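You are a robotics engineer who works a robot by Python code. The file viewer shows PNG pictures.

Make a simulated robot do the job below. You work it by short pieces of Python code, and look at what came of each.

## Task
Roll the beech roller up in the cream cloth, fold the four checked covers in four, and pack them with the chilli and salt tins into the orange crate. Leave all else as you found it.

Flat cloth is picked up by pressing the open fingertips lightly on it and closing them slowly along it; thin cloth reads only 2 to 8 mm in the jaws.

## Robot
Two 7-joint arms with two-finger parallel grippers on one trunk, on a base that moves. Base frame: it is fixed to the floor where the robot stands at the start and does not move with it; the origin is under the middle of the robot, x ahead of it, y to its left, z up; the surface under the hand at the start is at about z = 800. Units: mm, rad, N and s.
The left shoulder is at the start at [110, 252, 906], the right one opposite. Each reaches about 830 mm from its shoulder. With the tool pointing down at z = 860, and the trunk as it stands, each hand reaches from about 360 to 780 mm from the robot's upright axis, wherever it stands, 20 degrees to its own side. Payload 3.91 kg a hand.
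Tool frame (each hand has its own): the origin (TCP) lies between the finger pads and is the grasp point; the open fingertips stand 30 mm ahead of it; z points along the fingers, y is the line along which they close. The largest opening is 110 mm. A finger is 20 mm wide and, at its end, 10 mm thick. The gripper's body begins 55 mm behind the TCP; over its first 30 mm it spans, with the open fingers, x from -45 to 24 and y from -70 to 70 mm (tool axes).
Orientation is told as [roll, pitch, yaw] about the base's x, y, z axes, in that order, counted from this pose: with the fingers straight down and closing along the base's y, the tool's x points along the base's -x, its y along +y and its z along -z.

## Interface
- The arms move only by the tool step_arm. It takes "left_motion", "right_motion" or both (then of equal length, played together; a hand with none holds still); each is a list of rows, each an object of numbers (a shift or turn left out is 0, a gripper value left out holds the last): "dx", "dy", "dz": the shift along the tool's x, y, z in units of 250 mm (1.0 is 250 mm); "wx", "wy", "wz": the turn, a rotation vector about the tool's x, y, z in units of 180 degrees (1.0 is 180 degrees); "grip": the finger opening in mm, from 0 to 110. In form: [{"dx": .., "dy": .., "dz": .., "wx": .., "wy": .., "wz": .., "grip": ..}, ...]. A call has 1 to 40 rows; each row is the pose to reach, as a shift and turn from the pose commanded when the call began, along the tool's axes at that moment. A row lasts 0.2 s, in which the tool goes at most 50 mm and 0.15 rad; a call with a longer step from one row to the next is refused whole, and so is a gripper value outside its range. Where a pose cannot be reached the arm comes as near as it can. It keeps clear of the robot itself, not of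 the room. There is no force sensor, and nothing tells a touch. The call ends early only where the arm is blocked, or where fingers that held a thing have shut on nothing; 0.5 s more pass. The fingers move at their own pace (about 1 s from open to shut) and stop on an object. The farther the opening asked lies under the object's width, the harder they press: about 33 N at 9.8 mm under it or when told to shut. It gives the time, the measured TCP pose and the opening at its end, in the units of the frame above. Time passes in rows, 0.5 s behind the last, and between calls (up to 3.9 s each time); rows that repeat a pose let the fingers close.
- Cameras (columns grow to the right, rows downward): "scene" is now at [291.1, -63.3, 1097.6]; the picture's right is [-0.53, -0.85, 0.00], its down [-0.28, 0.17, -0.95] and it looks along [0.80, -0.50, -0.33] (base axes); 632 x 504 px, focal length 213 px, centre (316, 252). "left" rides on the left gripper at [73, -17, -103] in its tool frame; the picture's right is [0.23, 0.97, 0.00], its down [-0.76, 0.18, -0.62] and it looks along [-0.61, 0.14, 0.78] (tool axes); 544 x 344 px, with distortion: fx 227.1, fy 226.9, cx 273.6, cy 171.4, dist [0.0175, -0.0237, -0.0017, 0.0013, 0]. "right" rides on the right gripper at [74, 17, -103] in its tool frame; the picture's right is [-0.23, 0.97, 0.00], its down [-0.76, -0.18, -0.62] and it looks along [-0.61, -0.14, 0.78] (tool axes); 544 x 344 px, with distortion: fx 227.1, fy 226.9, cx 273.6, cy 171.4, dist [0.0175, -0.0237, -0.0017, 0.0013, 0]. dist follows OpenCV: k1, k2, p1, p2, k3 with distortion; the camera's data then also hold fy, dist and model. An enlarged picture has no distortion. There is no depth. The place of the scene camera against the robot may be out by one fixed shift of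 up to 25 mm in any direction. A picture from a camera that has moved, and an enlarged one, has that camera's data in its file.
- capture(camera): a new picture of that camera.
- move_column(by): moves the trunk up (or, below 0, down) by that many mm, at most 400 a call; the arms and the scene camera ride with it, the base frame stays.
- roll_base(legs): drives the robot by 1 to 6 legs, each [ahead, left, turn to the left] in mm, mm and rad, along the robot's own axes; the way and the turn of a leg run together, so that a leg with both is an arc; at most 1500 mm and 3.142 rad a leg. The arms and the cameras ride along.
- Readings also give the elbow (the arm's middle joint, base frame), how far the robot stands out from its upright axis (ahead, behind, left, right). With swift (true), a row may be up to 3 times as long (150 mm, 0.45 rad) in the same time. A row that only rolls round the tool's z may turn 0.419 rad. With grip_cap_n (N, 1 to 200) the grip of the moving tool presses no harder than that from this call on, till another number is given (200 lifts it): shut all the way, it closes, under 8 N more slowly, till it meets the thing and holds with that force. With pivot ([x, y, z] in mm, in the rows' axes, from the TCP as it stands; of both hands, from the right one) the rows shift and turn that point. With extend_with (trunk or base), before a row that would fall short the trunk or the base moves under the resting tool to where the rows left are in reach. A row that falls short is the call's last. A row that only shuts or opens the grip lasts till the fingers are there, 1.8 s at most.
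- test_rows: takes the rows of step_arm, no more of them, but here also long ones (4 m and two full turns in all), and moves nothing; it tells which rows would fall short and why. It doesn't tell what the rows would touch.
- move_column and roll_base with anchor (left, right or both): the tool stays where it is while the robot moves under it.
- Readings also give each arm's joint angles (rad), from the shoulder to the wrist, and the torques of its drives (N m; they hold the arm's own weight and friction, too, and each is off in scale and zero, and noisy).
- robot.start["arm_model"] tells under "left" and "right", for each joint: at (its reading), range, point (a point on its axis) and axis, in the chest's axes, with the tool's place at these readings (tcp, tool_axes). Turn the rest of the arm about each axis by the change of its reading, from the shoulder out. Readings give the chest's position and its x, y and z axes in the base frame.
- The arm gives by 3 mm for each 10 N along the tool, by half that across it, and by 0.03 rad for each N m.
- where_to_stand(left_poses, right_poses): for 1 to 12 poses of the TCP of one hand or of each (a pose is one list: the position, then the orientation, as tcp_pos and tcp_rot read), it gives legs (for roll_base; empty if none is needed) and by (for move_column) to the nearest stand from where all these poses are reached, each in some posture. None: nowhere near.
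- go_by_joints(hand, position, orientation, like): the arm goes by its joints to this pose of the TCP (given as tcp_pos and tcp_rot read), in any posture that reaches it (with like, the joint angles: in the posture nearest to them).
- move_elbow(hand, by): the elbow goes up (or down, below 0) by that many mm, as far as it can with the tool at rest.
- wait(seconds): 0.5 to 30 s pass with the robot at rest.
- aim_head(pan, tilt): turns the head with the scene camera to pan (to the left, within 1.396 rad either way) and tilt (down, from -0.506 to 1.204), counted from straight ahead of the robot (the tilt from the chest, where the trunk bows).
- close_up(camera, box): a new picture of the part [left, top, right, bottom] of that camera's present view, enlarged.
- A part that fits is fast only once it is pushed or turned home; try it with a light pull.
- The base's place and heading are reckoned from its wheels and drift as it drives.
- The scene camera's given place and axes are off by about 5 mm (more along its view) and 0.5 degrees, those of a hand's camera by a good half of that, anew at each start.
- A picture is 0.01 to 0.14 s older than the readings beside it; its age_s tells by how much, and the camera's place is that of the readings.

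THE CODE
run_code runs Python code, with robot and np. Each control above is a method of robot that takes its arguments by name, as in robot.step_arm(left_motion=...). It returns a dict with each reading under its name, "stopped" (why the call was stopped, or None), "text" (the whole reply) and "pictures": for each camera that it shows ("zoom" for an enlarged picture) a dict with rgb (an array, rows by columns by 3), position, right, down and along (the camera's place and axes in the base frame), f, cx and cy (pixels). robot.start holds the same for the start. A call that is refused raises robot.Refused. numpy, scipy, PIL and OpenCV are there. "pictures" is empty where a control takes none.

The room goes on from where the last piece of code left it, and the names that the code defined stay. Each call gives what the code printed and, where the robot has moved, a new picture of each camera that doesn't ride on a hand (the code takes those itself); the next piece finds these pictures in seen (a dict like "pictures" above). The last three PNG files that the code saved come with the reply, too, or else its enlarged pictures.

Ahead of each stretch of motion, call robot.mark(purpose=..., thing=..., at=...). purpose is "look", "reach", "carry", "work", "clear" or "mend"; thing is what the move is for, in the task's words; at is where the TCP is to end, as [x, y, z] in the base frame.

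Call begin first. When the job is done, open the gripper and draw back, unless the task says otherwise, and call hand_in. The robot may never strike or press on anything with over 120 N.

Request:
begin()

```text
The code runs in /workdir/runs/start0.
time: 0.0
left_tcp_pos: [431.6, 20.2, 1078.1]
left_tcp_rot: [-0.004, -0.005, 0.004]
left_gripper_width: 110.0
left_joint angles: [2.957, 0.182, -1.311, 1.36, -0.941, 2.012, -1.723]
left_joint torques: [17.62, 4.11, 6.65, -2.97, 0.13, -0.01, 0.02]
left_elbow: [365.9, 282.8, 1120.1]
right_tcp_pos: [383.6, -340.5, 1068.9]
right_tcp_rot: [-0.003, -0.003, 0.002]
right_gripper_width: 110.0
right_joint angles: [0.707, 2.313, 0.641, 1.761, 2.464, -1.874, 0.593]
right_joint torques: [6.16, 11.56, 6.25, -4.18, 0.02, -0.04, -0.06]
right_elbow: [136.1, -485.0, 1144.0]
trunk travel left (down, up): [-168.0, 346.0]
robot x, y, heading: [-1.8, -3.2, 0.002]
stands out: [480.0, 320.0, 350.0, 570.0]
chest position: [95.1, 0.0, 919.7]
chest axes: [[0.7564, 0.0, -0.6541], [0.0, 1.0, 0.0], [0.6541, 0.0, 0.7564]]
head pan, tilt: [-0.553, 0.332]
at 0 s; pictures: scene
```

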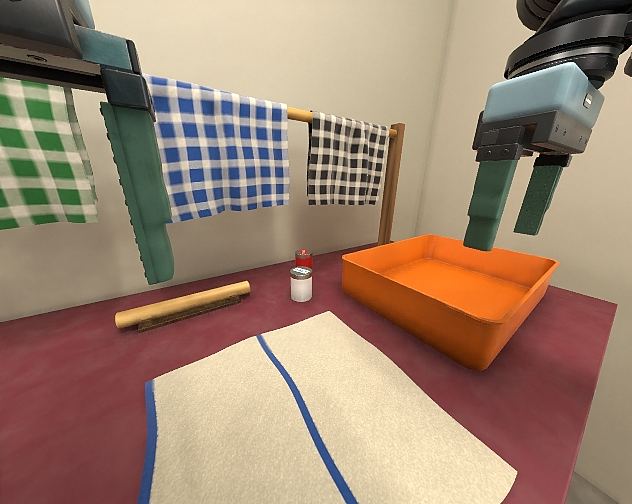

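```python
import json
def show(d,ind=0):
    for k,v in d.items():
        if isinstance(v,dict):
            print(' '*ind+k+':'); show(v,ind+2)
        elif isinstance(v,np.ndarray) and v.size>30: print(' '*ind+k, v.shape)
        else: print(' '*ind+k, v)
show(robot.start)
print([a for a in dir(robot) if not a.startswith('_')])
from PIL import Image
for c in ['left','right']:
    r=robot.capture(camera=c)
    Image.fromarray(r['pictures'][c]['rgb']).resize((1088,688)).save(c+'.png')
show(r)
```

```text
stopped None
text time: 0.0
left_tcp_pos: [431.6, 20.2, 1078.1]
left_tcp_rot: [-0.004, -0.005, 0.004]
left_gripper_width: 110.0
left_joint angles: [2.957, 0.182, -1.311, 1.36, -0.941, 2.012, -1.723]
left_joint torques: [17.62, 4.11, 6.65, -2.97, 0.13, -0.01, 0.02]
left_elbow: [365.9, 282.8, 1120.1]
right_tcp_pos: [383.6, -340.5, 1068.9]
right_tcp_rot: [-0.003, -0.003, 0.002]
right_gripper_width: 110.0
right_joint angles: [0.707, 2.313, 0.641, 1.761, 2.464, -1.874, 0.593]
right_joint torques: [6.16, 11.56, 6.25, -4.18, 0.02, -0.04, -0.06]
right_elbow: [136.1, -485.0, 1144.0]
trunk travel left (down, up): [-168.0, 346.0]
robot x, y, heading: [-1.8, -3.2, 0.002]
stands out: [480.0, 320.0, 350.0, 570.0]
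chest position: [95.1, 0.0, 919.7]
chest axes: [[0.7564, 0.0, -0.6541], [0.0, 1.0, 0.0], [0.6541, 0.0, 0.7564]]
head pan, tilt: [-0.553, 0.332]
time 0.0
left_tcp_pos [431.6, 20.2, 1078.1]
left_tcp_rot [-0.004, -0.005, 0.004]
left_gripper_width 110.0
left_joint angles [2.957, 0.182, -1.311, 1.36, -0.941, 2.012, -1.723]
left_joint torques [17.62, 4.11, 6.65, -2.97, 0.13, -0.01, 0.02]
left_elbow [365.9, 282.8, 1120.1]
right_tcp_pos [383.6, -340.5, 1068.9]
right_tcp_rot [-0.003, -0.003, 0.002]
right_gripper_width 110.0
right_joint angles [0.707, 2.313, 0.641, 1.761, 2.464, -1.874, 0.593]
right_joint torques [6.16, 11.56, 6.25, -4.18, 0.02, -0.04, -0.06]
right_elbow [136.1, -485.0, 1144.0]
trunk travel left (down, up) [-168.0, 346.0]
robot x, y, heading [-1.8, -3.2, 0.002]
stands out [480.0, 320.0, 350.0, 570.0]
chest position [95.1, 0.0, 919.7]
chest axes [[0.7564, 0.0, -0.6541], [0.0, 1.0, 0.0], [0.6541, 0.0, 0.7564]]
head pan, tilt [-0.553, 0.332]
pictures:
  scene:
    position [ 291.1  -63.3 1097.6]
    right [-0.526  -0.8505  0.    ]
    down [-0.2765  0.171  -0.9457]
    along [ 0.8042 -0.4975 -0.3251]
    f 212.6
    cx 316.0
    cy 252.0
    age_s 0.031
    rgb (504, 632, 3)
  right:
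    position [ 308.7 -323.1 1171.6]
    right [ 0.2242  0.9745 -0.0019]
    down [ 0.7597 -0.1736  0.6267]
    along [ 0.6103 -0.142  -0.7793]
    f 227.1
    cx 273.6
    cy 171.4
    fy 226.9
    dist [ 0.0175 -0.0237 -0.0017  0.0013  0.    ]
    model radial
    age_s 0.049
    rgb (344, 544, 3)
  left:
    position [ 358.2    3.7 1179.9]
    right [-0.2316  0.9728 -0.0049]
    down [0.7577 0.1835 0.6263]
    along [ 0.6102  0.1414 -0.7795]
    f 227.1
    cx 273.6
    cy 171.4
    fy 226.9
    dist [ 0.0175 -0.0237 -0.0017  0.0013  0.    ]
    model radial
    age_s 0.051
    rgb (344, 544, 3)
arm_model:
  left:
    at [2.95676, 0.18134, -1.31092, 1.35926, -0.94126, 2.01184, -1.72247]
    range [[-1.15192, 2.96706], [-0.40143, 2.56563], [-2.56563, 2.56563], [0.03491, 2.51327], [-2.86234, 2.86234], [-2.00713, 2.00713], [-3.00197, 3.00197]]
    point [[20.0, 182.0, 0.0], [20.0, 252.0, 0.0], [38.1, 270.0, 96.5], [73.6, 283.5, 328.3], [62.8, 207.1, 396.3], [25.7, 20.9, 483.3], [61.9, 20.6, 441.8]]
    axis [[0.0, -1.0, 0.0], [-0.983, 0.0, 0.1839], [-0.1808, -0.1803, -0.9668], [0.9585, -0.2527, -0.1321], [0.1776, 0.8916, -0.4166], [0.7447, 0.155, 0.6492], [-0.6576, 0.0042, 0.7533]]
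    slides [False, False, False, False, False, False, False]
    tcp [150.6, 20.1, 340.1]
    tool_axes [[-0.7534, -0.0039, -0.6576], [-0.0002, 1.0, -0.0057], [0.6576, -0.0042, -0.7533]]
  right:
    at [0.70651, 2.31274, 0.64141, 1.76069, 2.46353, -1.87501, 0.59306]
    range [[-1.15192, 2.96706], [-0.40143, 2.56563], [-2.56563, 2.56563], [0.03491, 2.51327], [-2.86234, 2.86234], [-2.00713, 2.00713], [-3.00197, 3.00197]]
    point [[20.0, -182.0, 0.0], [20.0, -252.0, 0.0], [-23.8, -325.6, 51.3], [-116.3, -485.2, 196.7], [-88.0, -451.9, 289.8], [-4.4, -339.9, 445.0], [31.7, -340.1, 403.5]]
    axis [[0.0, -1.0, 0.0], [-0.7606, 0.0, -0.6492], [-0.4386, -0.7372, 0.514], [-0.8386, 0.5414, 0.0609], [0.4002, 0.5362, 0.7432], [0.4212, -0.8279, 0.3704], [0.6567, -0.0033, -0.7541]]
    slides [False, False, False, False, False, False, False]
    tcp [120.3, -340.6, 301.7]
    tool_axes [[-0.7541, -0.0025, -0.6567], [0.0003, 1.0, -0.0041], [0.6567, -0.0033, -0.7541]]
['Refused', 'start']
stopped None
text taken
taken 
pictures:
  right:
    position [ 308.7 -323.1 1171.6]
    right [ 0.2242  0.9745 -0.0019]
    down [ 0.7597 -0.1736  0.6267]
    along [ 0.6103 -0.142  -0.7793]
    f 227.1
    cx 273.6
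    cy 171.4
    fy 226.9
    dist [ 0.0175 -0.0237 -0.0017  0.0013  0.    ]
    model radial
    age_s 0.049
    rgb (344, 544, 3)
at 0 s; pictures: left.png, right.png
```

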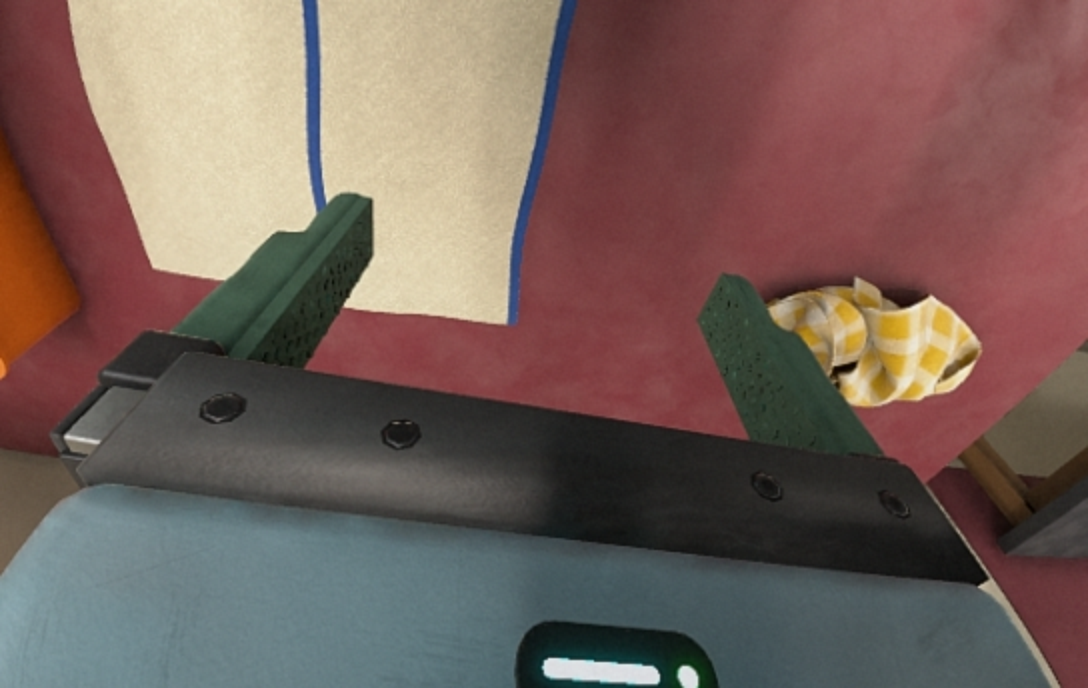

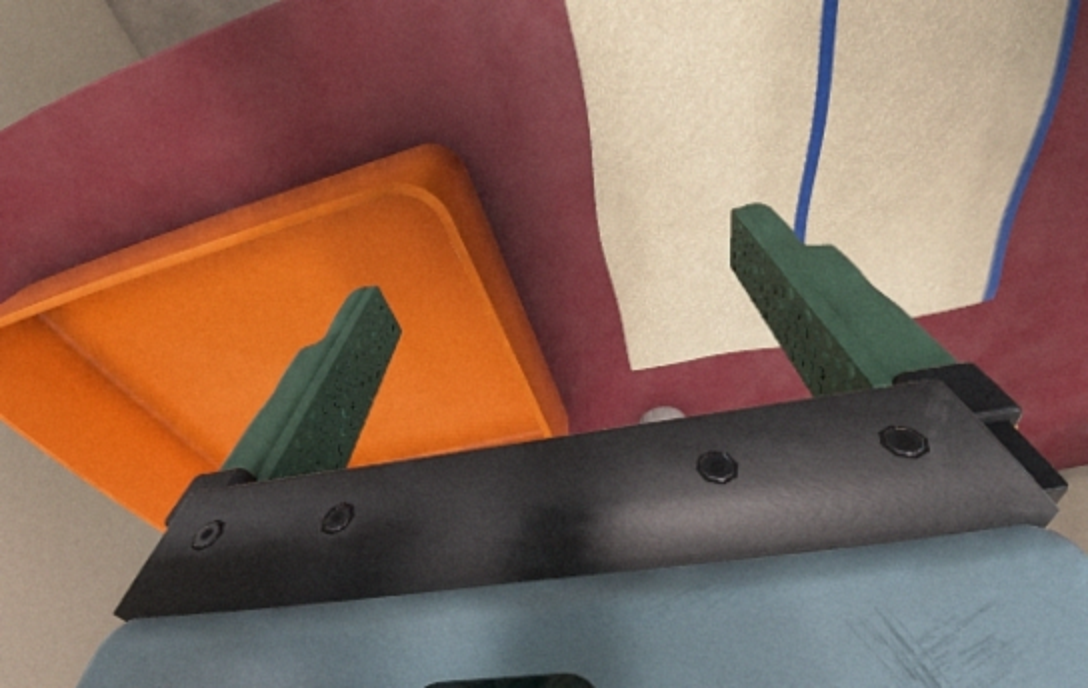

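```python
import cv2, pickle
from scipy.spatial.transform import Rotation as Rot
def save(p,name,s=2):
    im=Image.fromarray(p['rgb']); im=im.resize((im.width*s,im.height*s),Image.LANCZOS); im.save(name)
S0=robot.start['pictures']['scene']
L0=robot.start['pictures']['left']; R0=robot.start['pictures']['right']
robot.mark(purpose='look',thing='the table with the covers',at=[431.6,20.2,1078.1])
r=robot.aim_head(pan=0.45,tilt=0.45)
S1=r['pictures']['scene']; save(S1,'s1.png')
print(r['text'])
```

```text
Traceback (most recent call last):
  File "code2", line 10, in <module>
    S1=r['pictures']['scene']; save(S1,'s1.png')
       ~~~~~~~~~~~~~^^^^^^^^^
KeyError: 'scene'
at 1 s; pictures: scene
```

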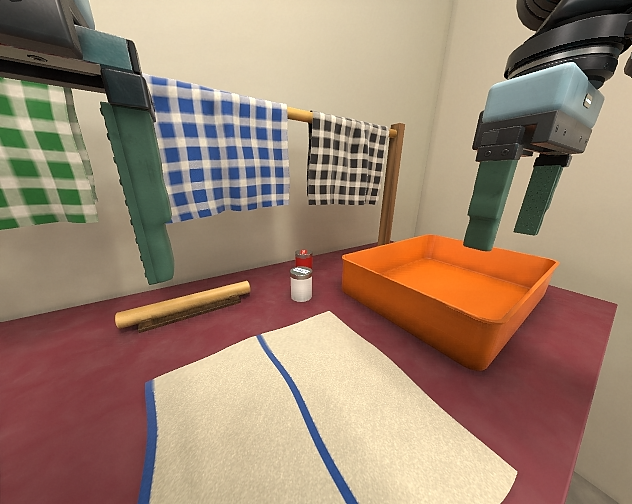

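```python
print(r['text']); show({k:v for k,v in seen.items()})
```

```text
time: 1.0
left_tcp_pos: [431.6, 20.1, 1078.1]
left_tcp_rot: [-0.004, -0.005, 0.004]
left_gripper_width: 110.0
left_joint angles: [2.957, 0.182, -1.311, 1.36, -0.941, 2.012, -1.723]
left_joint torques: [17.94, 4.25, 7.14, -3.08, 0.16, 0.09, 0.04]
left_elbow: [365.9, 282.8, 1120.1]
right_tcp_pos: [383.6, -340.5, 1068.9]
right_tcp_rot: [-0.003, -0.003, 0.002]
right_gripper_width: 110.0
right_joint angles: [0.707, 2.313, 0.641, 1.761, 2.464, -1.874, 0.593]
right_joint torques: [6.21, 11.59, 6.19, -4.09, 0.03, 0.01, -0.01]
right_elbow: [136.1, -485.0, 1144.0]
trunk travel left (down, up): [-168.0, 346.0]
robot x, y, heading: [-1.8, -3.2, 0.002]
stands out: [480.0, 320.0, 350.0, 570.0]
chest position: [95.1, 0.0, 919.7]
chest axes: [[0.7564, 0.0, -0.6541], [0.0, 1.0, 0.0], [0.6541, 0.0, 0.7564]]
head pan, tilt: [-0.553, 0.332]
cut short: leg 1
scene:
  position [ 291.1  -63.3 1097.6]
  right [-0.526  -0.8505  0.    ]
  down [-0.2765  0.171  -0.9457]
  along [ 0.8042 -0.4975 -0.3251]
  f 212.6
  cx 316.0
  cy 252.0
  age_s 0.027
  rgb (504, 632, 3)
at 1 s; pictures: none, as the robot has not moved
```

```python
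def proj(p,P):
    P=np.asarray(P,float); d=P-np.array(p['position'])
    x=d@np.array(p['right']); y=d@np.array(p['down']); z=d@np.array(p['along'])
    zz=np.where(z>1e-6,z,np.nan)
    a=x/zz; b=y/zz
    if p.get('dist') is not None:
        k1,k2,p1,p2,k3=p['dist']; r2=a*a+b*b
        r2=np.where(r2<3.2,r2,np.nan)
        rad=1+k1*r2+k2*r2**2+k3*r2**3
        a,b=a*rad+2*p1*a*b+p2*(r2+2*a*a), b*rad+p1*(r2+2*b*b)+2*p2*a*b
    return np.stack([p['cx']+p['f']*a,p['cy']+p.get('fy',p['f'])*b],-1)
def ray(p,u,v):
    a=(u-p['cx'])/p['f']; b=(v-p['cy'])/p.get('fy',p['f'])
    if p.get('dist') is not None:
        q=cv2.undistortPoints(np.array([[[a,b]]],float),np.eye(3),np.array(p['dist'],float))[0,0]; a,b=q
    d=a*np.array(p['right'])+b*np.array(p['down'])+np.array(p['along'])
    return np.array(p['position'],float), d/np.linalg.norm(d)
def onz(p,u,v,z=800):
    o,d=ray(p,u,v); return o+d*(z-o[2])/d[2]
def onx(p,u,v,x):
    o,d=ray(p,u,v); return o+d*(x-o[0])/d[0]
def tri(obs):
    A=np.zeros((3,3)); b=np.zeros(3); rs=[]
    for p,u,v in obs:
        o,d=ray(p,u,v); M=np.eye(3)-np.outer(d,d); A+=M; b+=M@o; rs.append((o,M))
    X=np.linalg.solve(A,b); return X,[round(float(np.linalg.norm(M@(X-o))),1) for o,M in rs]
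def ortho(p,xr=(150,1000),yr=(-750,750),z=800,s=1.0,grid=100,name=None):
    xs=np.arange(xr[1],xr[0],-1/s); ys=np.arange(yr[1],yr[0],-1/s)
    X,Y=np.meshgrid(xs,ys,indexing='ij'); P=np.stack([X,Y,np.full_like(X,z)],-1)
    uv=np.nan_to_num(proj(p,P),nan=-10).astype(np.float32)
    im=cv2.remap(p['rgb'],uv[...,0],uv[...,1],cv2.INTER_CUBIC)
    im=np.ascontiguousarray(im)
    if grid:
        ov=im.copy()
        for x in range(int(np.ceil(xr[0]/grid))*grid,int(xr[1])+1,grid):
            r_=int(round((xr[1]-x)*s)); cv2.line(ov,(0,r_),(im.shape[1],r_),(0,255,255),1)
        for y in range(int(np.ceil(yr[0]/grid))*grid,int(yr[1])+1,grid):
            c=int(round((yr[1]-y)*s)); cv2.line(ov,(c,0),(c,im.shape[0]),(0,255,255),1)
        im=cv2.addWeighted(im,0.65,ov,0.35,0)
        for x in range(int(np.ceil(xr[0]/grid))*grid,int(xr[1])+1,grid):
            r_=int(round((xr[1]-x)*s)); cv2.putText(im,str(x),(2,r_-2),0,0.45,(0,255,255),1)
        for y in range(int(np.ceil(yr[0]/grid))*grid,int(yr[1])+1,grid):
            c=int(round((yr[1]-y)*s)); cv2.putText(im,str(y),(c+2,12),0,0.45,(0,255,255),1)
    if name: Image.fromarray(im).save(name)
    return im
np.set_printoptions(precision=1,suppress=True)
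ortho(S0,name='o1.png',s=0.8);ortho(L0,name='o2.png',s=0.8);ortho(R0,name='o3.png',s=0.8)
# cloth far corners
print(tri([(S0,329,311),(L0,153/2,267/2),(R0,632/2,371/2)]))
print(tri([(S0,146,381),(L0,517/2,325/2),(R0,993/2,298/2)]))
```

```text
(array([ 646.7, -311.1,  806.3]), [8.6, 3.5, 5.5])
(array([633.1,  33.1, 808.8]), [4.2, 2.7, 1.8])
at 1 s; pictures: o1.png, o2.png, o3.png
```

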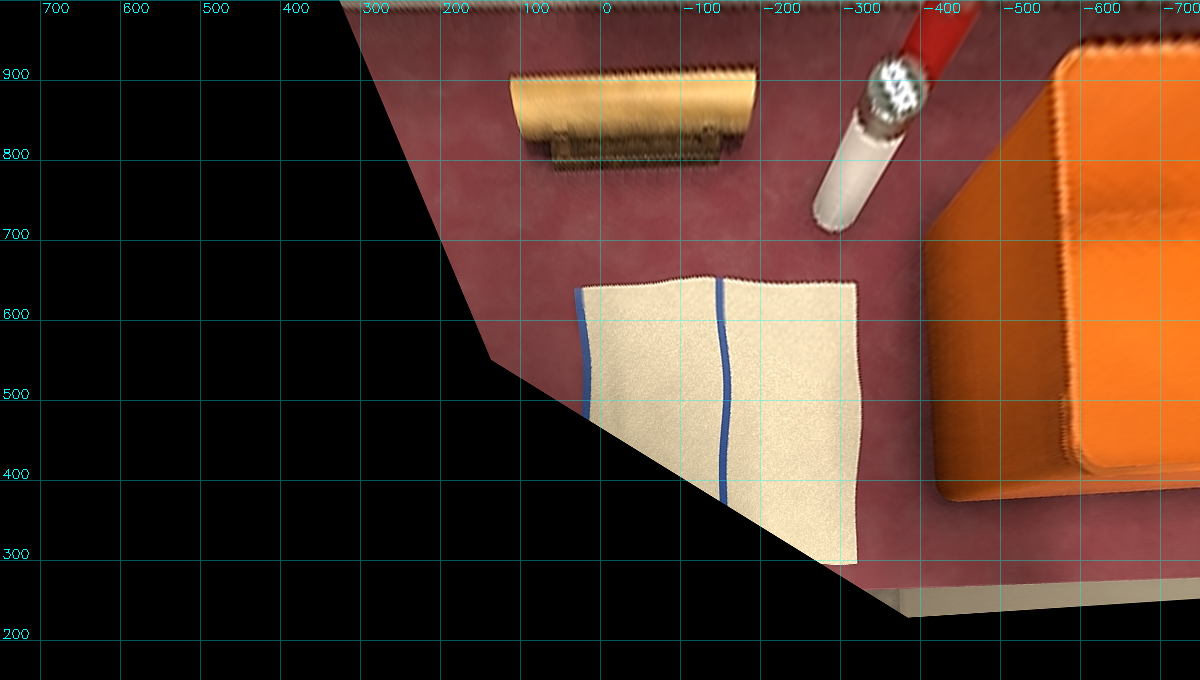

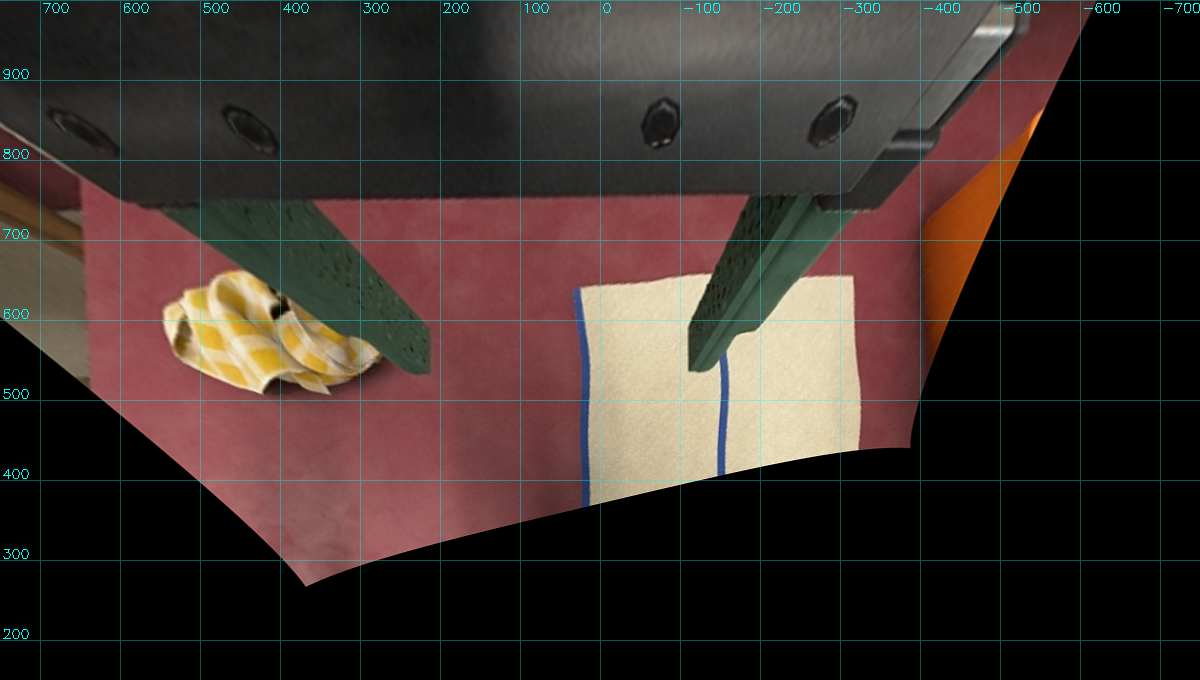

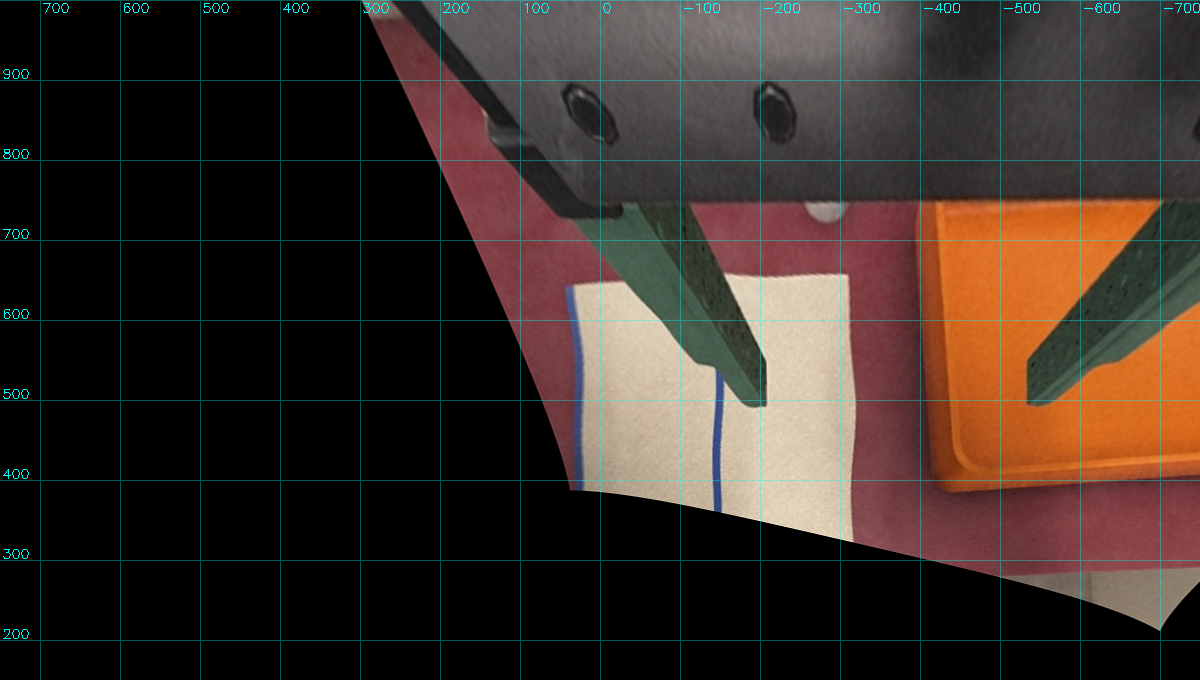

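```python
def zoom(cam,box,name=None):
    r=robot.close_up(camera=cam,box=[int(b) for b in box]); p=r['pictures']['zoom']
    if name: Image.fromarray(p['rgb']).save(name)
    return p
Z1=zoom('scene',[100,240,330,350],'z1.png')
Z2=zoom('scene',[130,50,420,250],'z2.png')
Z3=zoom('scene',[270,230,350,320],'z3.png')
show(Z1)
```

```text
position [ 291.1  -63.3 1097.6]
right [-0.5 -0.9  0. ]
down [-0.3  0.2 -0.9]
along [ 0.8 -0.5 -0.3]
f 584.1
cx 593.5
cy 133.8
age_s 0.027
rgb (504, 632, 3)
at 1 s; pictures: z1.png, z2.png, z3.png
```

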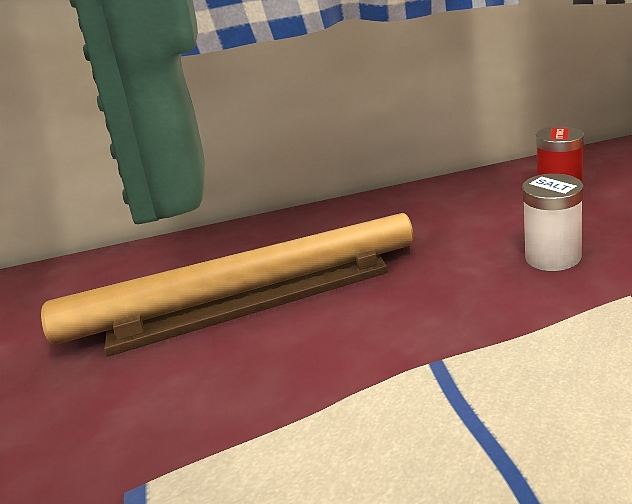

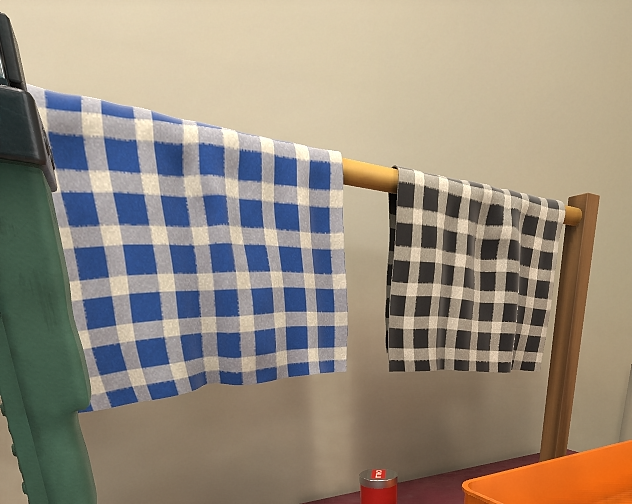

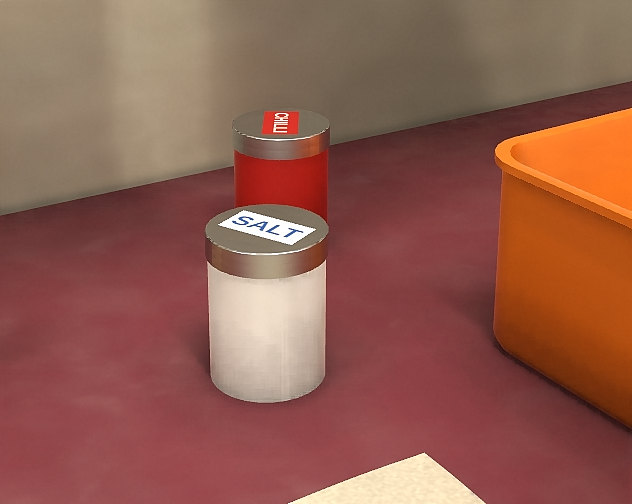

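```python
from scipy.spatial.transform import Slerp
from scipy.interpolate import PchipInterpolator
RD=np.diag([-1.,1.,-1.])
def RR(r=0,p=0,y=0): return Rot.from_euler('xyz',[r,p,y]).as_matrix()@RD
def rpy(R): return Rot.from_matrix(R@RD).as_euler('xyz')
D=np.deg2rad
ST=dict(robot.start)
CMD={'left':[np.array(ST['left_tcp_pos']),RR(),110.],'right':[np.array(ST['right_tcp_pos']),RR(),110.]}
def meas(h): return np.array(ST[h+'_tcp_pos']),RR(*ST[h+'_tcp_rot'])
def sync(h=None):
    for k in ([h] if h else ['left','right']):
        p,R=meas(k); CMD[k][0]=p; CMD[k][1]=R
def upd(r):
    for k,v in r.items():
        if k not in('pictures','text'): ST[k]=v
def brief(r=None):
    if r is not None and r.get('stopped'): print('STOPPED',r['stopped'])
    if r is not None:
        ex=[l for l in r['text'].split('\n') if l.split(':')[0] not in robot.start]
        if ex: print('TEXT',ex)
    for h in['left','right']:
        p,R=meas(h)
        print(h,p,np.rad2deg(ST[h+'_tcp_rot']),'w',ST[h+'_gripper_width'],'err',p-CMD[h][0],'%.3f'%Rot.from_matrix(R@CMD[h][1].T).magnitude(),'q',ST[h+'_joint angles'],'el',ST[h+'_elbow'])
    print('t',ST['time'],'base',ST['robot x, y, heading'],'chest',ST['chest position'],ST['chest axes'][0],'trunk',ST['trunk travel left (down, up)'],'head',ST['head pan, tilt'])
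def rows_of(h,poses,start=None):
    p0,R0_,_=start or CMD[h]; out=[]
    for p,R,g in poses:
        d=R0_.T@(np.asarray(p,float)-p0)/250; w=Rot.from_matrix(R0_.T@R).as_rotvec()/np.pi
        out.append(dict(dx=float(d[0]),dy=float(d[1]),dz=float(d[2]),wx=float(w[0]),wy=float(w[1]),wz=float(w[2]),grip=float(np.clip(g,0,110))))
    return out
def fill(h,wps,start=None):
    cur=start or CMD[h]; out=[list(cur)]
    for w in wps:
        w=list(w)+[None]*(3-len(w))
        out.append([np.array(w[0],float) if w[0] is not None else out[-1][0], w[1] if w[1] is not None else out[-1][1], w[2] if w[2] is not None else out[-1][2]])
    return out
def plan(W,v=42,w=0.125,ease=True,start=None,nmin=1):
    """W: {hand:[waypoints (p,R,g)]}, same count for both; smooth shape-keeping path; v may be a list per segment"""
    K={h:fill(h,W[h],None if start is None else start[h]) for h in W}
    n=len(next(iter(K.values())))-1
    vs=v if hasattr(v,'__len__') else [v]*n
    T=[0]
    for i in range(n):
        dt=1e-3
        for k in K.values():
            dt=max(dt,np.linalg.norm(k[i+1][0]-k[i][0])/vs[i],Rot.from_matrix(k[i+1][1]@k[i][1].T).magnitude()/w,abs(k[i+1][2]-k[i][2])/30)
        T.append(T[-1]+dt)
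    T=np.array(T); N=max(nmin,int(np.ceil(T[-1]+(1 if ease and T[-1]>2 else 0))))
    while True:
        inc=np.ones(N)
        if ease and N>=4: inc[0]=0.55; inc[-1]=0.45
        s=np.minimum(np.cumsum(inc)/inc.sum()*T[-1],T[-1]); out={}; ok=True
        for h,k in K.items():
            P=PchipInterpolator(T,np.array([a[0] for a in k]))(s)
            Rs=Slerp(T,Rot.from_matrix([a[1] for a in k]))(s).as_matrix()
            G=np.interp(s,T,[a[2] for a in k])
            out[h]=[(P[i],Rs[i],G[i]) for i in range(N)]
            pr=k[0]
            for a in out[h]:
                if np.linalg.norm(a[0]-pr[0])>49 or Rot.from_matrix(a[1]@pr[1].T).magnitude()>0.147: ok=False
                pr=a
        if ok: return out
        N+=1
def cat(*plans):
    hs=set(h for p in plans for h in p); out={h:[] for h in hs}
    for p in plans:
        n=len(next(iter(p.values())))
        for h in hs:
            out[h]+= p[h] if h in p else [out[h][-1] if out[h] else tuple(CMD[h])]*n
    return out
def endof(P): return {h:list(P[h][-1]) if h in P else CMD[h] for h in['left','right']}
def test(P):
    n=len(next(iter(P.values()))); idx=list(range(n)) if n<=40 else sorted(set(np.linspace(0,n-1,40).round().astype(int)))
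    try:
        r=robot.test_rows(**{h+'_motion':rows_of(h,[P[h][i] for i in idx]) for h in P}); print(n,'rows:',r['text']); return r
    except robot.Refused as e: print('refused',e)
def run(P,quiet=False,**kw):
    n=len(next(iter(P.values()))); i=0
    nch=int(np.ceil(n/40)); ch=int(np.ceil(n/nch))
    while i<n:
        sub={h:P[h][i:i+ch] for h in P}
        r=robot.step_arm(**{h+'_motion':rows_of(h,sub[h]) for h in sub},**kw); upd(r)
        for h in sub: CMD[h]=list(sub[h][-1])
        ex=[l for l in r['text'].split('\n') if l.split(':')[0] not in robot.start]
        if r.get('stopped') or any('short' in l for l in ex):
            brief(r); raise RuntimeError('stopped')
        i+=ch
    if not quiet: brief(r)
    return r
def cap(c): return robot.capture(camera=c)['pictures'][c]
def head(pan,tilt):
    r=robot.aim_head(pan=pan,tilt=tilt); upd(r)
    if 'short' in r['text']: print('head cut short',r['head pan, tilt'])
    return cap('scene')
P=plan({'left':[([420,340,1075],RR(),110)]})
r=test(P); show(r)
print(robot.where_to_stand(right_poses=[[810,-35,845,0,0,1.57]])['text'])
print(robot.where_to_stand(right_poses=[[810,-35,845,0,0,-1.57]])['text'])
print(robot.where_to_stand(right_poses=[[310,-240,830,0,0,0]],left_poses=[[310,-50,830,0,0,0]])['text'])
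```

```text
9 rows: left hand would fall short: row 1, 2, 3, 4, 5, 6, 7, 8, 9 (row 1: the arm would meet the robot's body; short by 18.0 mm and 0.0 rad; another posture of the arm reaches the last pose; with extend_with the robot looks for a place from which the rows are in reach)
stopped None
text left hand would fall short: row 1, 2, 3, 4, 5, 6, 7, 8, 9 (row 1: the arm would meet the robot's body; short by 18.0 mm and 0.0 rad; another posture of the arm reaches the last pose; with extend_with the robot looks for a place from which the rows are in reach)
left hand would fall short row 1, 2, 3, 4, 5, 6, 7, 8, 9 (row 1: the arm would meet the robot's body; short by 18.0 mm and 0.0 rad; another posture of the arm reaches the last pose; with extend_with the robot looks for a place from which the rows are in reach)
pictures:
legs: [[150.0, 75.0, 0.0], [0.0, 0.0, 0.262]]
by: 100.0
legs: [[150.0, 75.0, 0.0], [0.0, 0.0, 0.262]]
by: 100.0
legs: [[-75.0, 0.0, 0.0]]
by: 0.0
at 1 s; pictures: scene
```

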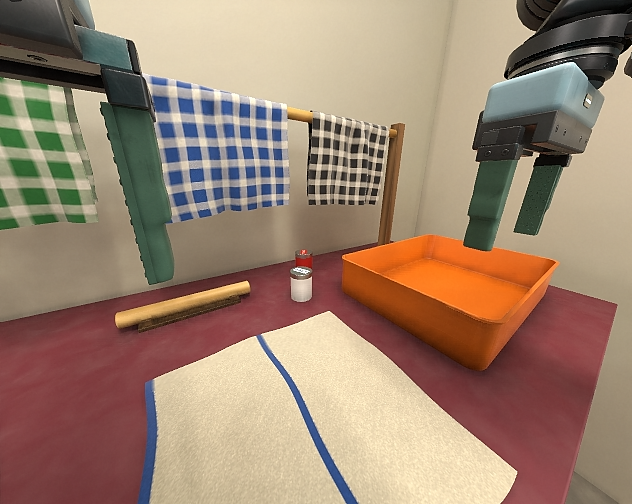

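```python
for wp in ([[470,60,1040],[450,340,1020]],[[480,20,1030],[450,340,1020]],[[450,340,1000]],[[500,300,1000]],[[480,100,1078],[450,340,1050]]):
    print(wp); test(plan({'left':[(p,RR(),110) for p in wp]}))
```

```text
[[470, 60, 1040], [450, 340, 1020]]
10 rows: left hand would fall short: row 8, 9, 10 (row 8: joint 1, 6 at its end (1 is at the shoulder); short by 12.0 mm and 0.0 rad; another posture of the arm reaches the last pose; with extend_with the robot looks for a place from which the rows are in reach)
[[480, 20, 1030], [450, 340, 1020]]
15 rows: left hand would fall short: row 13, 14, 15 (row 13: joint 1, 6 at its end (1 is at the shoulder); short by 9.0 mm and 0.0 rad; another posture of the arm reaches the last pose; with extend_with the robot looks for a place from which the rows are in reach)
[[450, 340, 1000]]
9 rows: left hand would fall short: row 1, 2, 3, 4, 5, 6, 7, 8, 9 (row 1: the arm would meet the robot's body; short by 17.0 mm and 0.0 rad; another posture of the arm reaches the last pose; with extend_with the robot looks for a place from which the rows are in reach)
[[500, 300, 1000]]
9 rows: left hand would fall short: row 1, 2, 3, 4, 5, 6, 7, 8, 9 (row 1: the arm would meet the robot's body; short by 9.0 mm and 0.0 rad; another posture of the arm reaches the last pose; with extend_with the robot looks for a place from which the rows are in reach)
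[[480, 100, 1078], [450, 340, 1050]]
10 rows: left hand would fall short: row 2, 3, 4, 5, 6, 7, 8, 9, 10 (row 2: joint 1, 6 at its end (1 is at the shoulder); short by 10.0 mm and 0.0 rad; another posture of the arm reaches the last pose; with extend_with the robot looks for a place from which the rows are in reach)
at 1 s; pictures: scene
```

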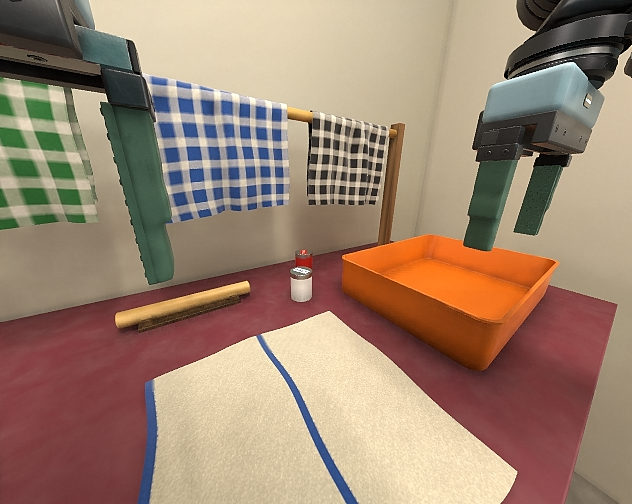

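```python
robot.mark(purpose='look',thing='the table with cloth, covers and crate',at=[431.6,20.2,1078.1])
r=robot.move_column(by=220,anchor='both'); upd(r); brief(r)
```

```text
left [ 432.    20.  1076.7] [ 0.  -0.3  0.4] w 110.0 err [ 0.4 -0.2 -1.4] 0.009 q [2.445, 0.3, -1.59, 1.758, -1.194, 1.595, -1.677] el [369.1, 321.9, 1248.0]
right [ 383.6 -340.3 1068. ] [-0.4 -0.2  0. ] w 110.0 err [ 0.   0.2 -0.9] 0.008 q [0.257, 2.175, 0.398, 2.162, 2.119, -1.347, 0.723] el [138.1, -519.0, 1310.9]
t 4.8 base [-1.8, -3.2, 0.002] chest [48.8, 0.1, 1133.7] [0.8841, 0.0, -0.4673] trunk [-388.0, 126.0] head [-0.553, 0.332]
at 5 s; pictures: scene
```

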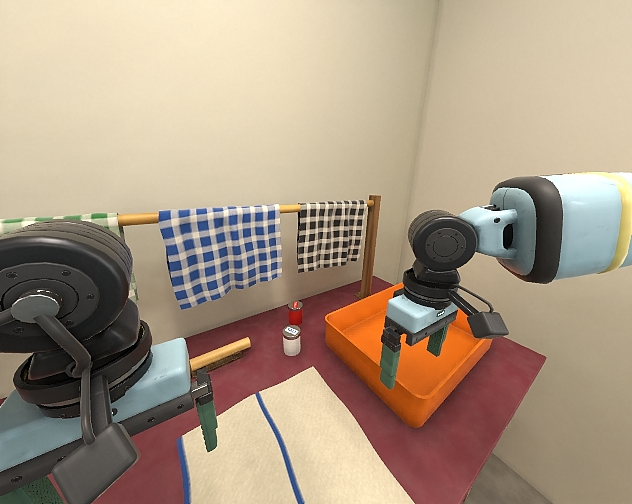

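```python
S1=cap('scene'); show(S1)
Y1=zoom('scene',[140,170,400,330],'z1.png')
Y2=zoom('scene',[300,260,560,450],'z2.png')
Y3=zoom('scene',[180,290,330,400],'z3.png')
```

```text
position [ 221.2  -63.2 1330.6]
right [-0.5 -0.9  0. ]
down [-0.3  0.2 -0.9]
along [ 0.8 -0.5 -0.3]
f 212.6
cx 316.0
cy 252.0
age_s 0.052
rgb (504, 632, 3)
at 5 s; pictures: z1.png, z2.png, z3.png
```

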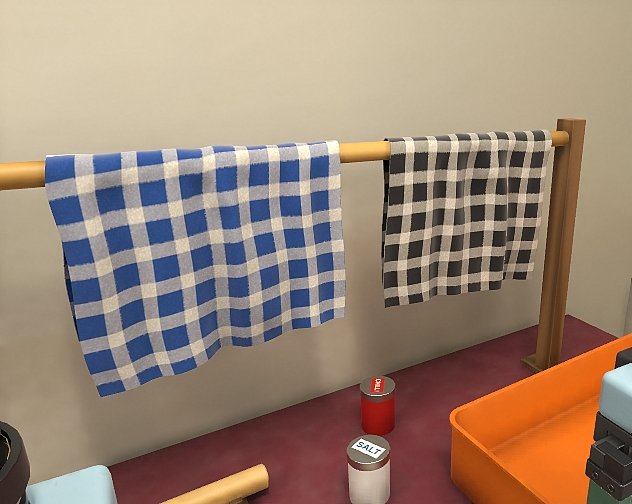

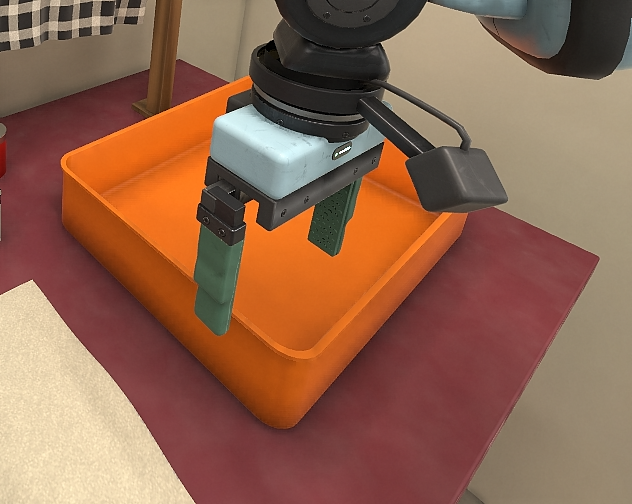

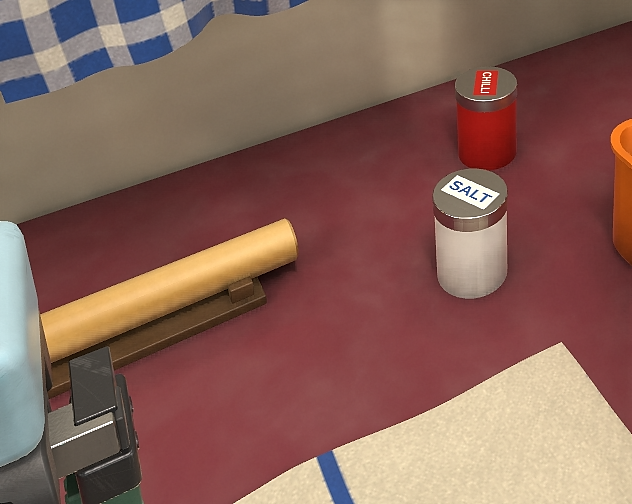

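```python
for n,o in {
 'blue BR':[(Z2,346,371),(Y1,345,316)],'blue BL':[(Z2,80,412),(Y1,100,397)],'blue TR':[(Z2,342,152),(Y1,338,141)],
 'black BL':[(Z2,388,371),(Y1,385,307)],'black TL':[(Z2,397,167),(Y1,389,138)],'black TR':[(Z2,563,202),(Y1,549,130)],'black BR':[(Z2,541,362),(Y1,531,272)],
 'salt top':[(Z3,267,228),(Y3,470,193)],'chilli top':[(Z3,281,123),(Y3,486,82)],
 'cloth FR':[(Z3,424,454),(Y3,561,343)],'stripe':[(Z1,436,362),(Y3,324,454)],
 'crate FL rim':[(Z3,496,152),(Y2,62,160)],'crate NL rim':[(S0,500,323),(Y2,311,359)],'table NR':[(S0,617,304),(Y2,599,258)],
 'roller R':[(Z1,408,230),(Y3,293,240)],
}.items(): print(n,*tri(o))
for wp in ([[450,300,1040]],[[430,250,1000]]):
    print(wp); test(plan({'left':[(p,RR(),110) for p in wp]}))
```

```text
blue BR [ 805.4 -297.2 1034.9] [1.0, 1.0]
blue BL [ 797.5  -23.2 1015.2] [7.9, 7.9]
blue TR [ 813.4 -305.4 1260.4] [2.1, 2.1]
black BL [ 811.9 -359.  1030.5] [0.4, 0.4]
black TL [ 823.1 -379.  1258.9] [1.8, 1.8]
black TR [ 827.4 -664.3 1254.8] [2.1, 2.1]
black BR [ 809.6 -629.9 1029. ] [2.1, 2.1]
salt top [ 728.2 -288.4  879.6] [1.5, 1.5]
chilli top [ 857.3 -365.9  877.7] [1.5, 1.5]
cloth FR [ 634.8 -310.7  807.7] [1.4, 1.4]
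stripe [ 642.3 -146.   807.1] [1.7, 1.7]
crate FL rim [ 707.  -401.5  900.6] [0.9, 0.9]
crate NL rim [ 370.1 -428.1  898.7] [0.6, 0.6]
table NR [ 286.5 -959.7  797. ] [0.2, 0.2]
roller R [ 809.9 -174.1  828.3] [0.9, 0.9]
[[450, 300, 1040]]
8 rows: every row is in reach
[[430, 250, 1000]]
7 rows: every row is in reach
at 5 s; pictures: scene
```

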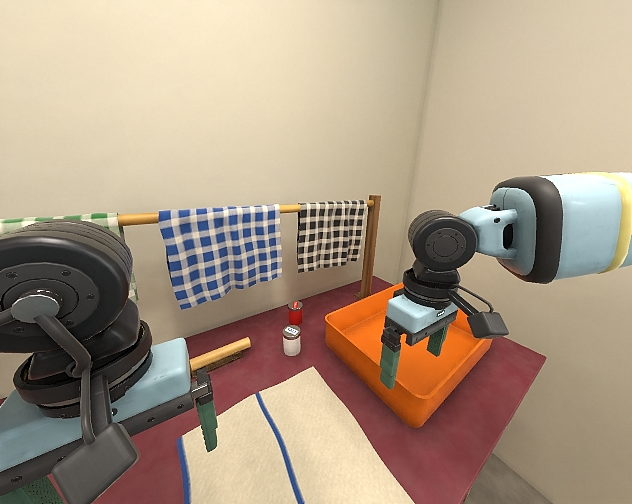

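```python
sync(); CMD['left'][1]=RR(); CMD['right'][1]=RR()
robot.mark(purpose='look',thing='the cream cloth, beech roller and covers',at=[400,230,980])
run(plan({'left':[([400,230,980],RR(),110)]}))
S2=head(0.0,0.75); show(S2)
save(S2,'s.png'); L1=cap('left'); save(L1,'l.png')
ortho(S2,xr=(100,1000),yr=(-1000,750),s=0.75,name='o1.png');
```

```text
TEXT ["left joints allow a turn about the tool's z of: [1.047, -4.887]"]
left [398.5 230.  979.6] [-0.4 -0.3  0.3] w 110.0 err [-1.5  0.  -0.4] 0.010 q [2.309, 0.983, -1.703, 2.236, -1.417, 1.539, -1.894] el [270.1, 512.1, 1171.7]
right [ 383.5 -340.2 1068.9] [-0.4 -0.3  0. ] w 110.0 err [-0.1  0.1  0.9] 0.009 q [0.26, 2.173, 0.4, 2.162, 2.122, -1.349, 0.721] el [137.9, -520.0, 1311.1]
t 6.6 base [-1.8, -3.2, 0.002] chest [48.8, 0.1, 1133.2] [0.8838, -0.0001, -0.4678] trunk [-388.0, 126.0] head [-0.553, 0.332]
position [ 222.9    0.1 1282.3]
right [ 0. -1.  0.]
down [-0.7 -0.  -0.7]
along [ 0.7  0.  -0.7]
f 212.6
cx 316.0
cy 252.0
age_s 0.045
rgb (504, 632, 3)
at 8 s; pictures: scene, s.png, l.png, o1.png
```

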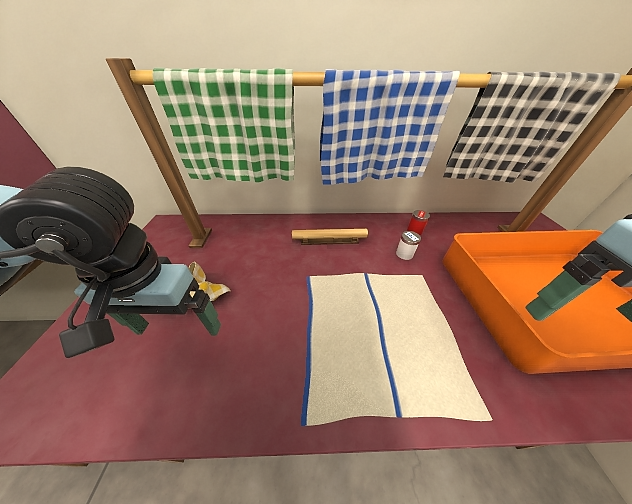

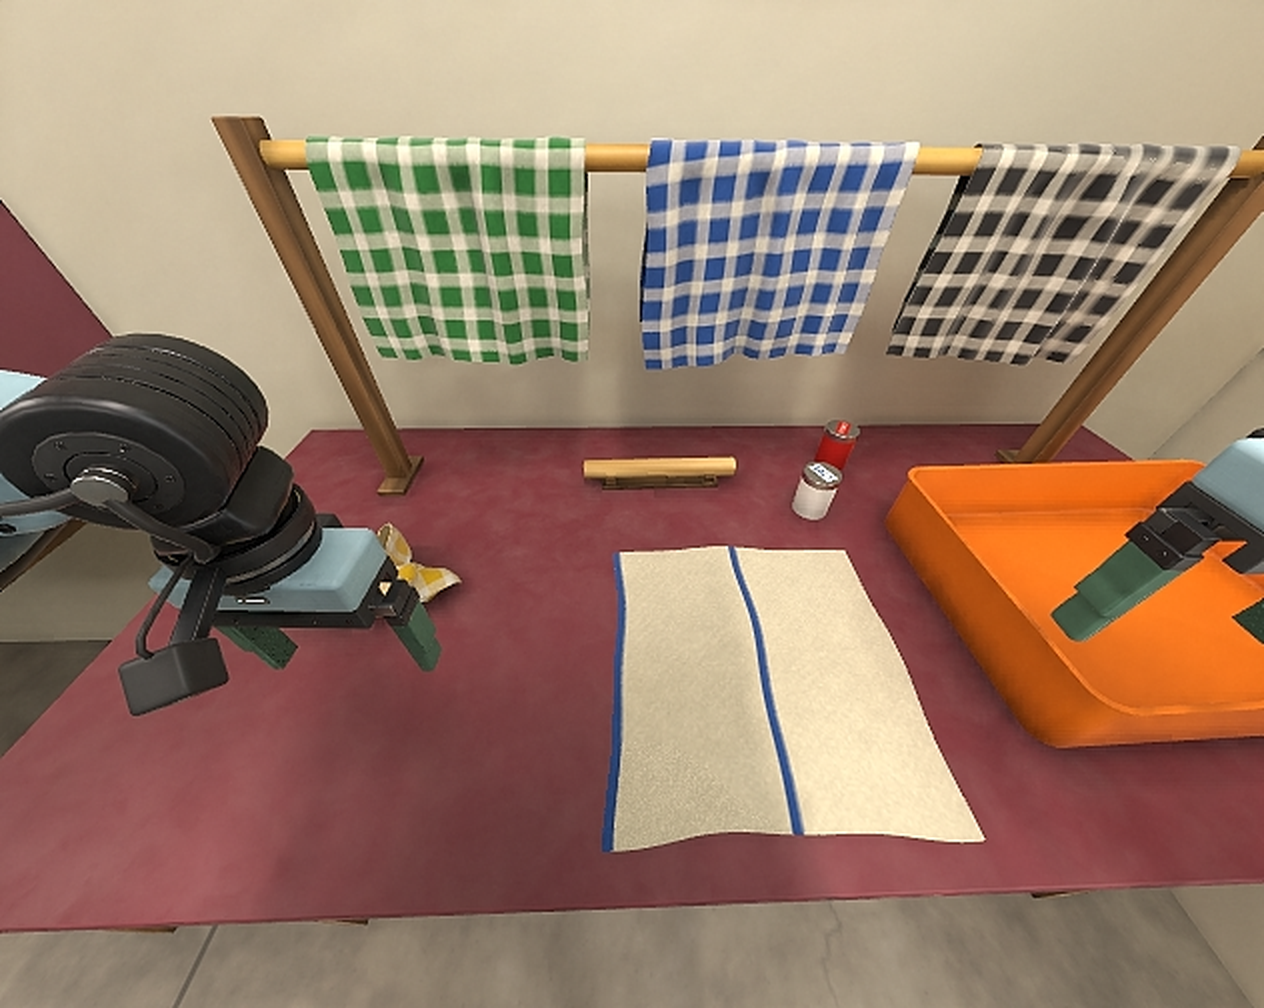

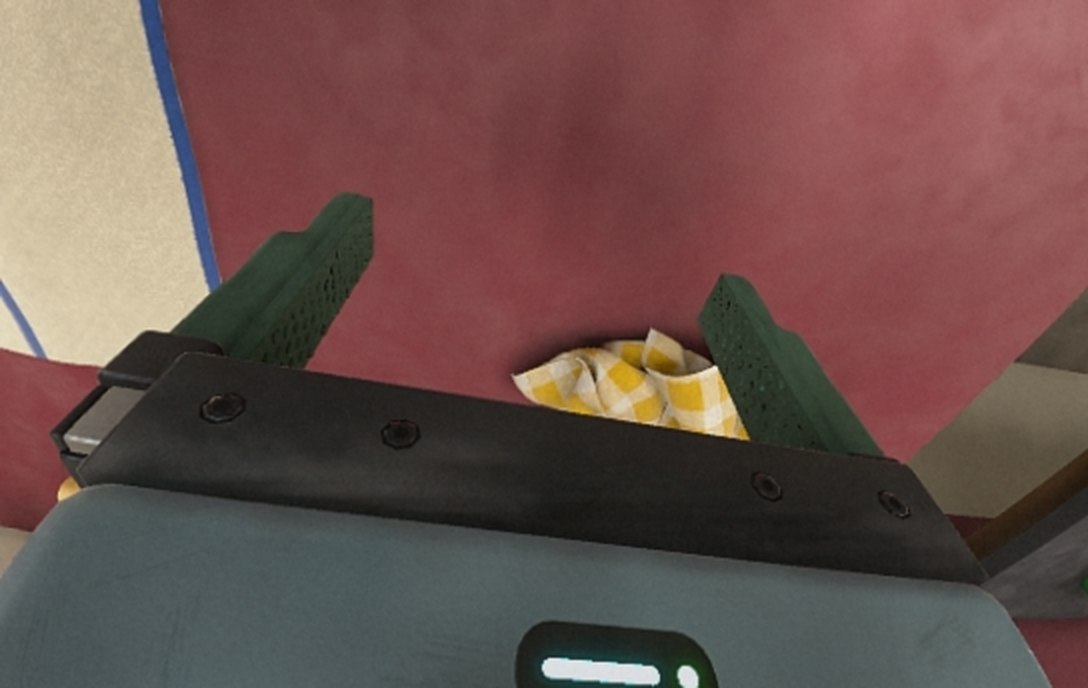

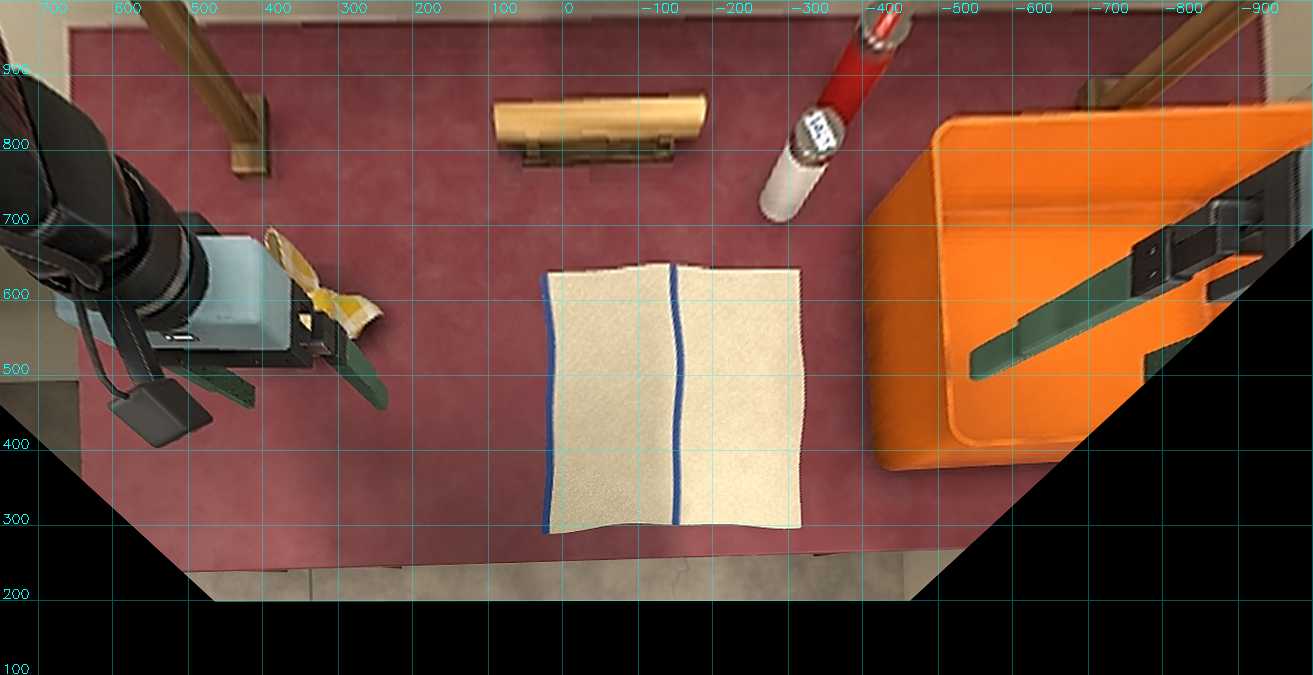

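```python
A1=zoom('scene',[280,195,390,283],'z1.png')
A2=zoom('right',[290,100,520,245],'z2.png')
A3=zoom('left',[0,100,150,195],'z3.png')
A4=zoom('scene',[100,270,230,374])
A5=zoom('scene',[500,230,632,335])
```

```text
at 8 s; pictures: z1.png, z2.png, z3.png
```

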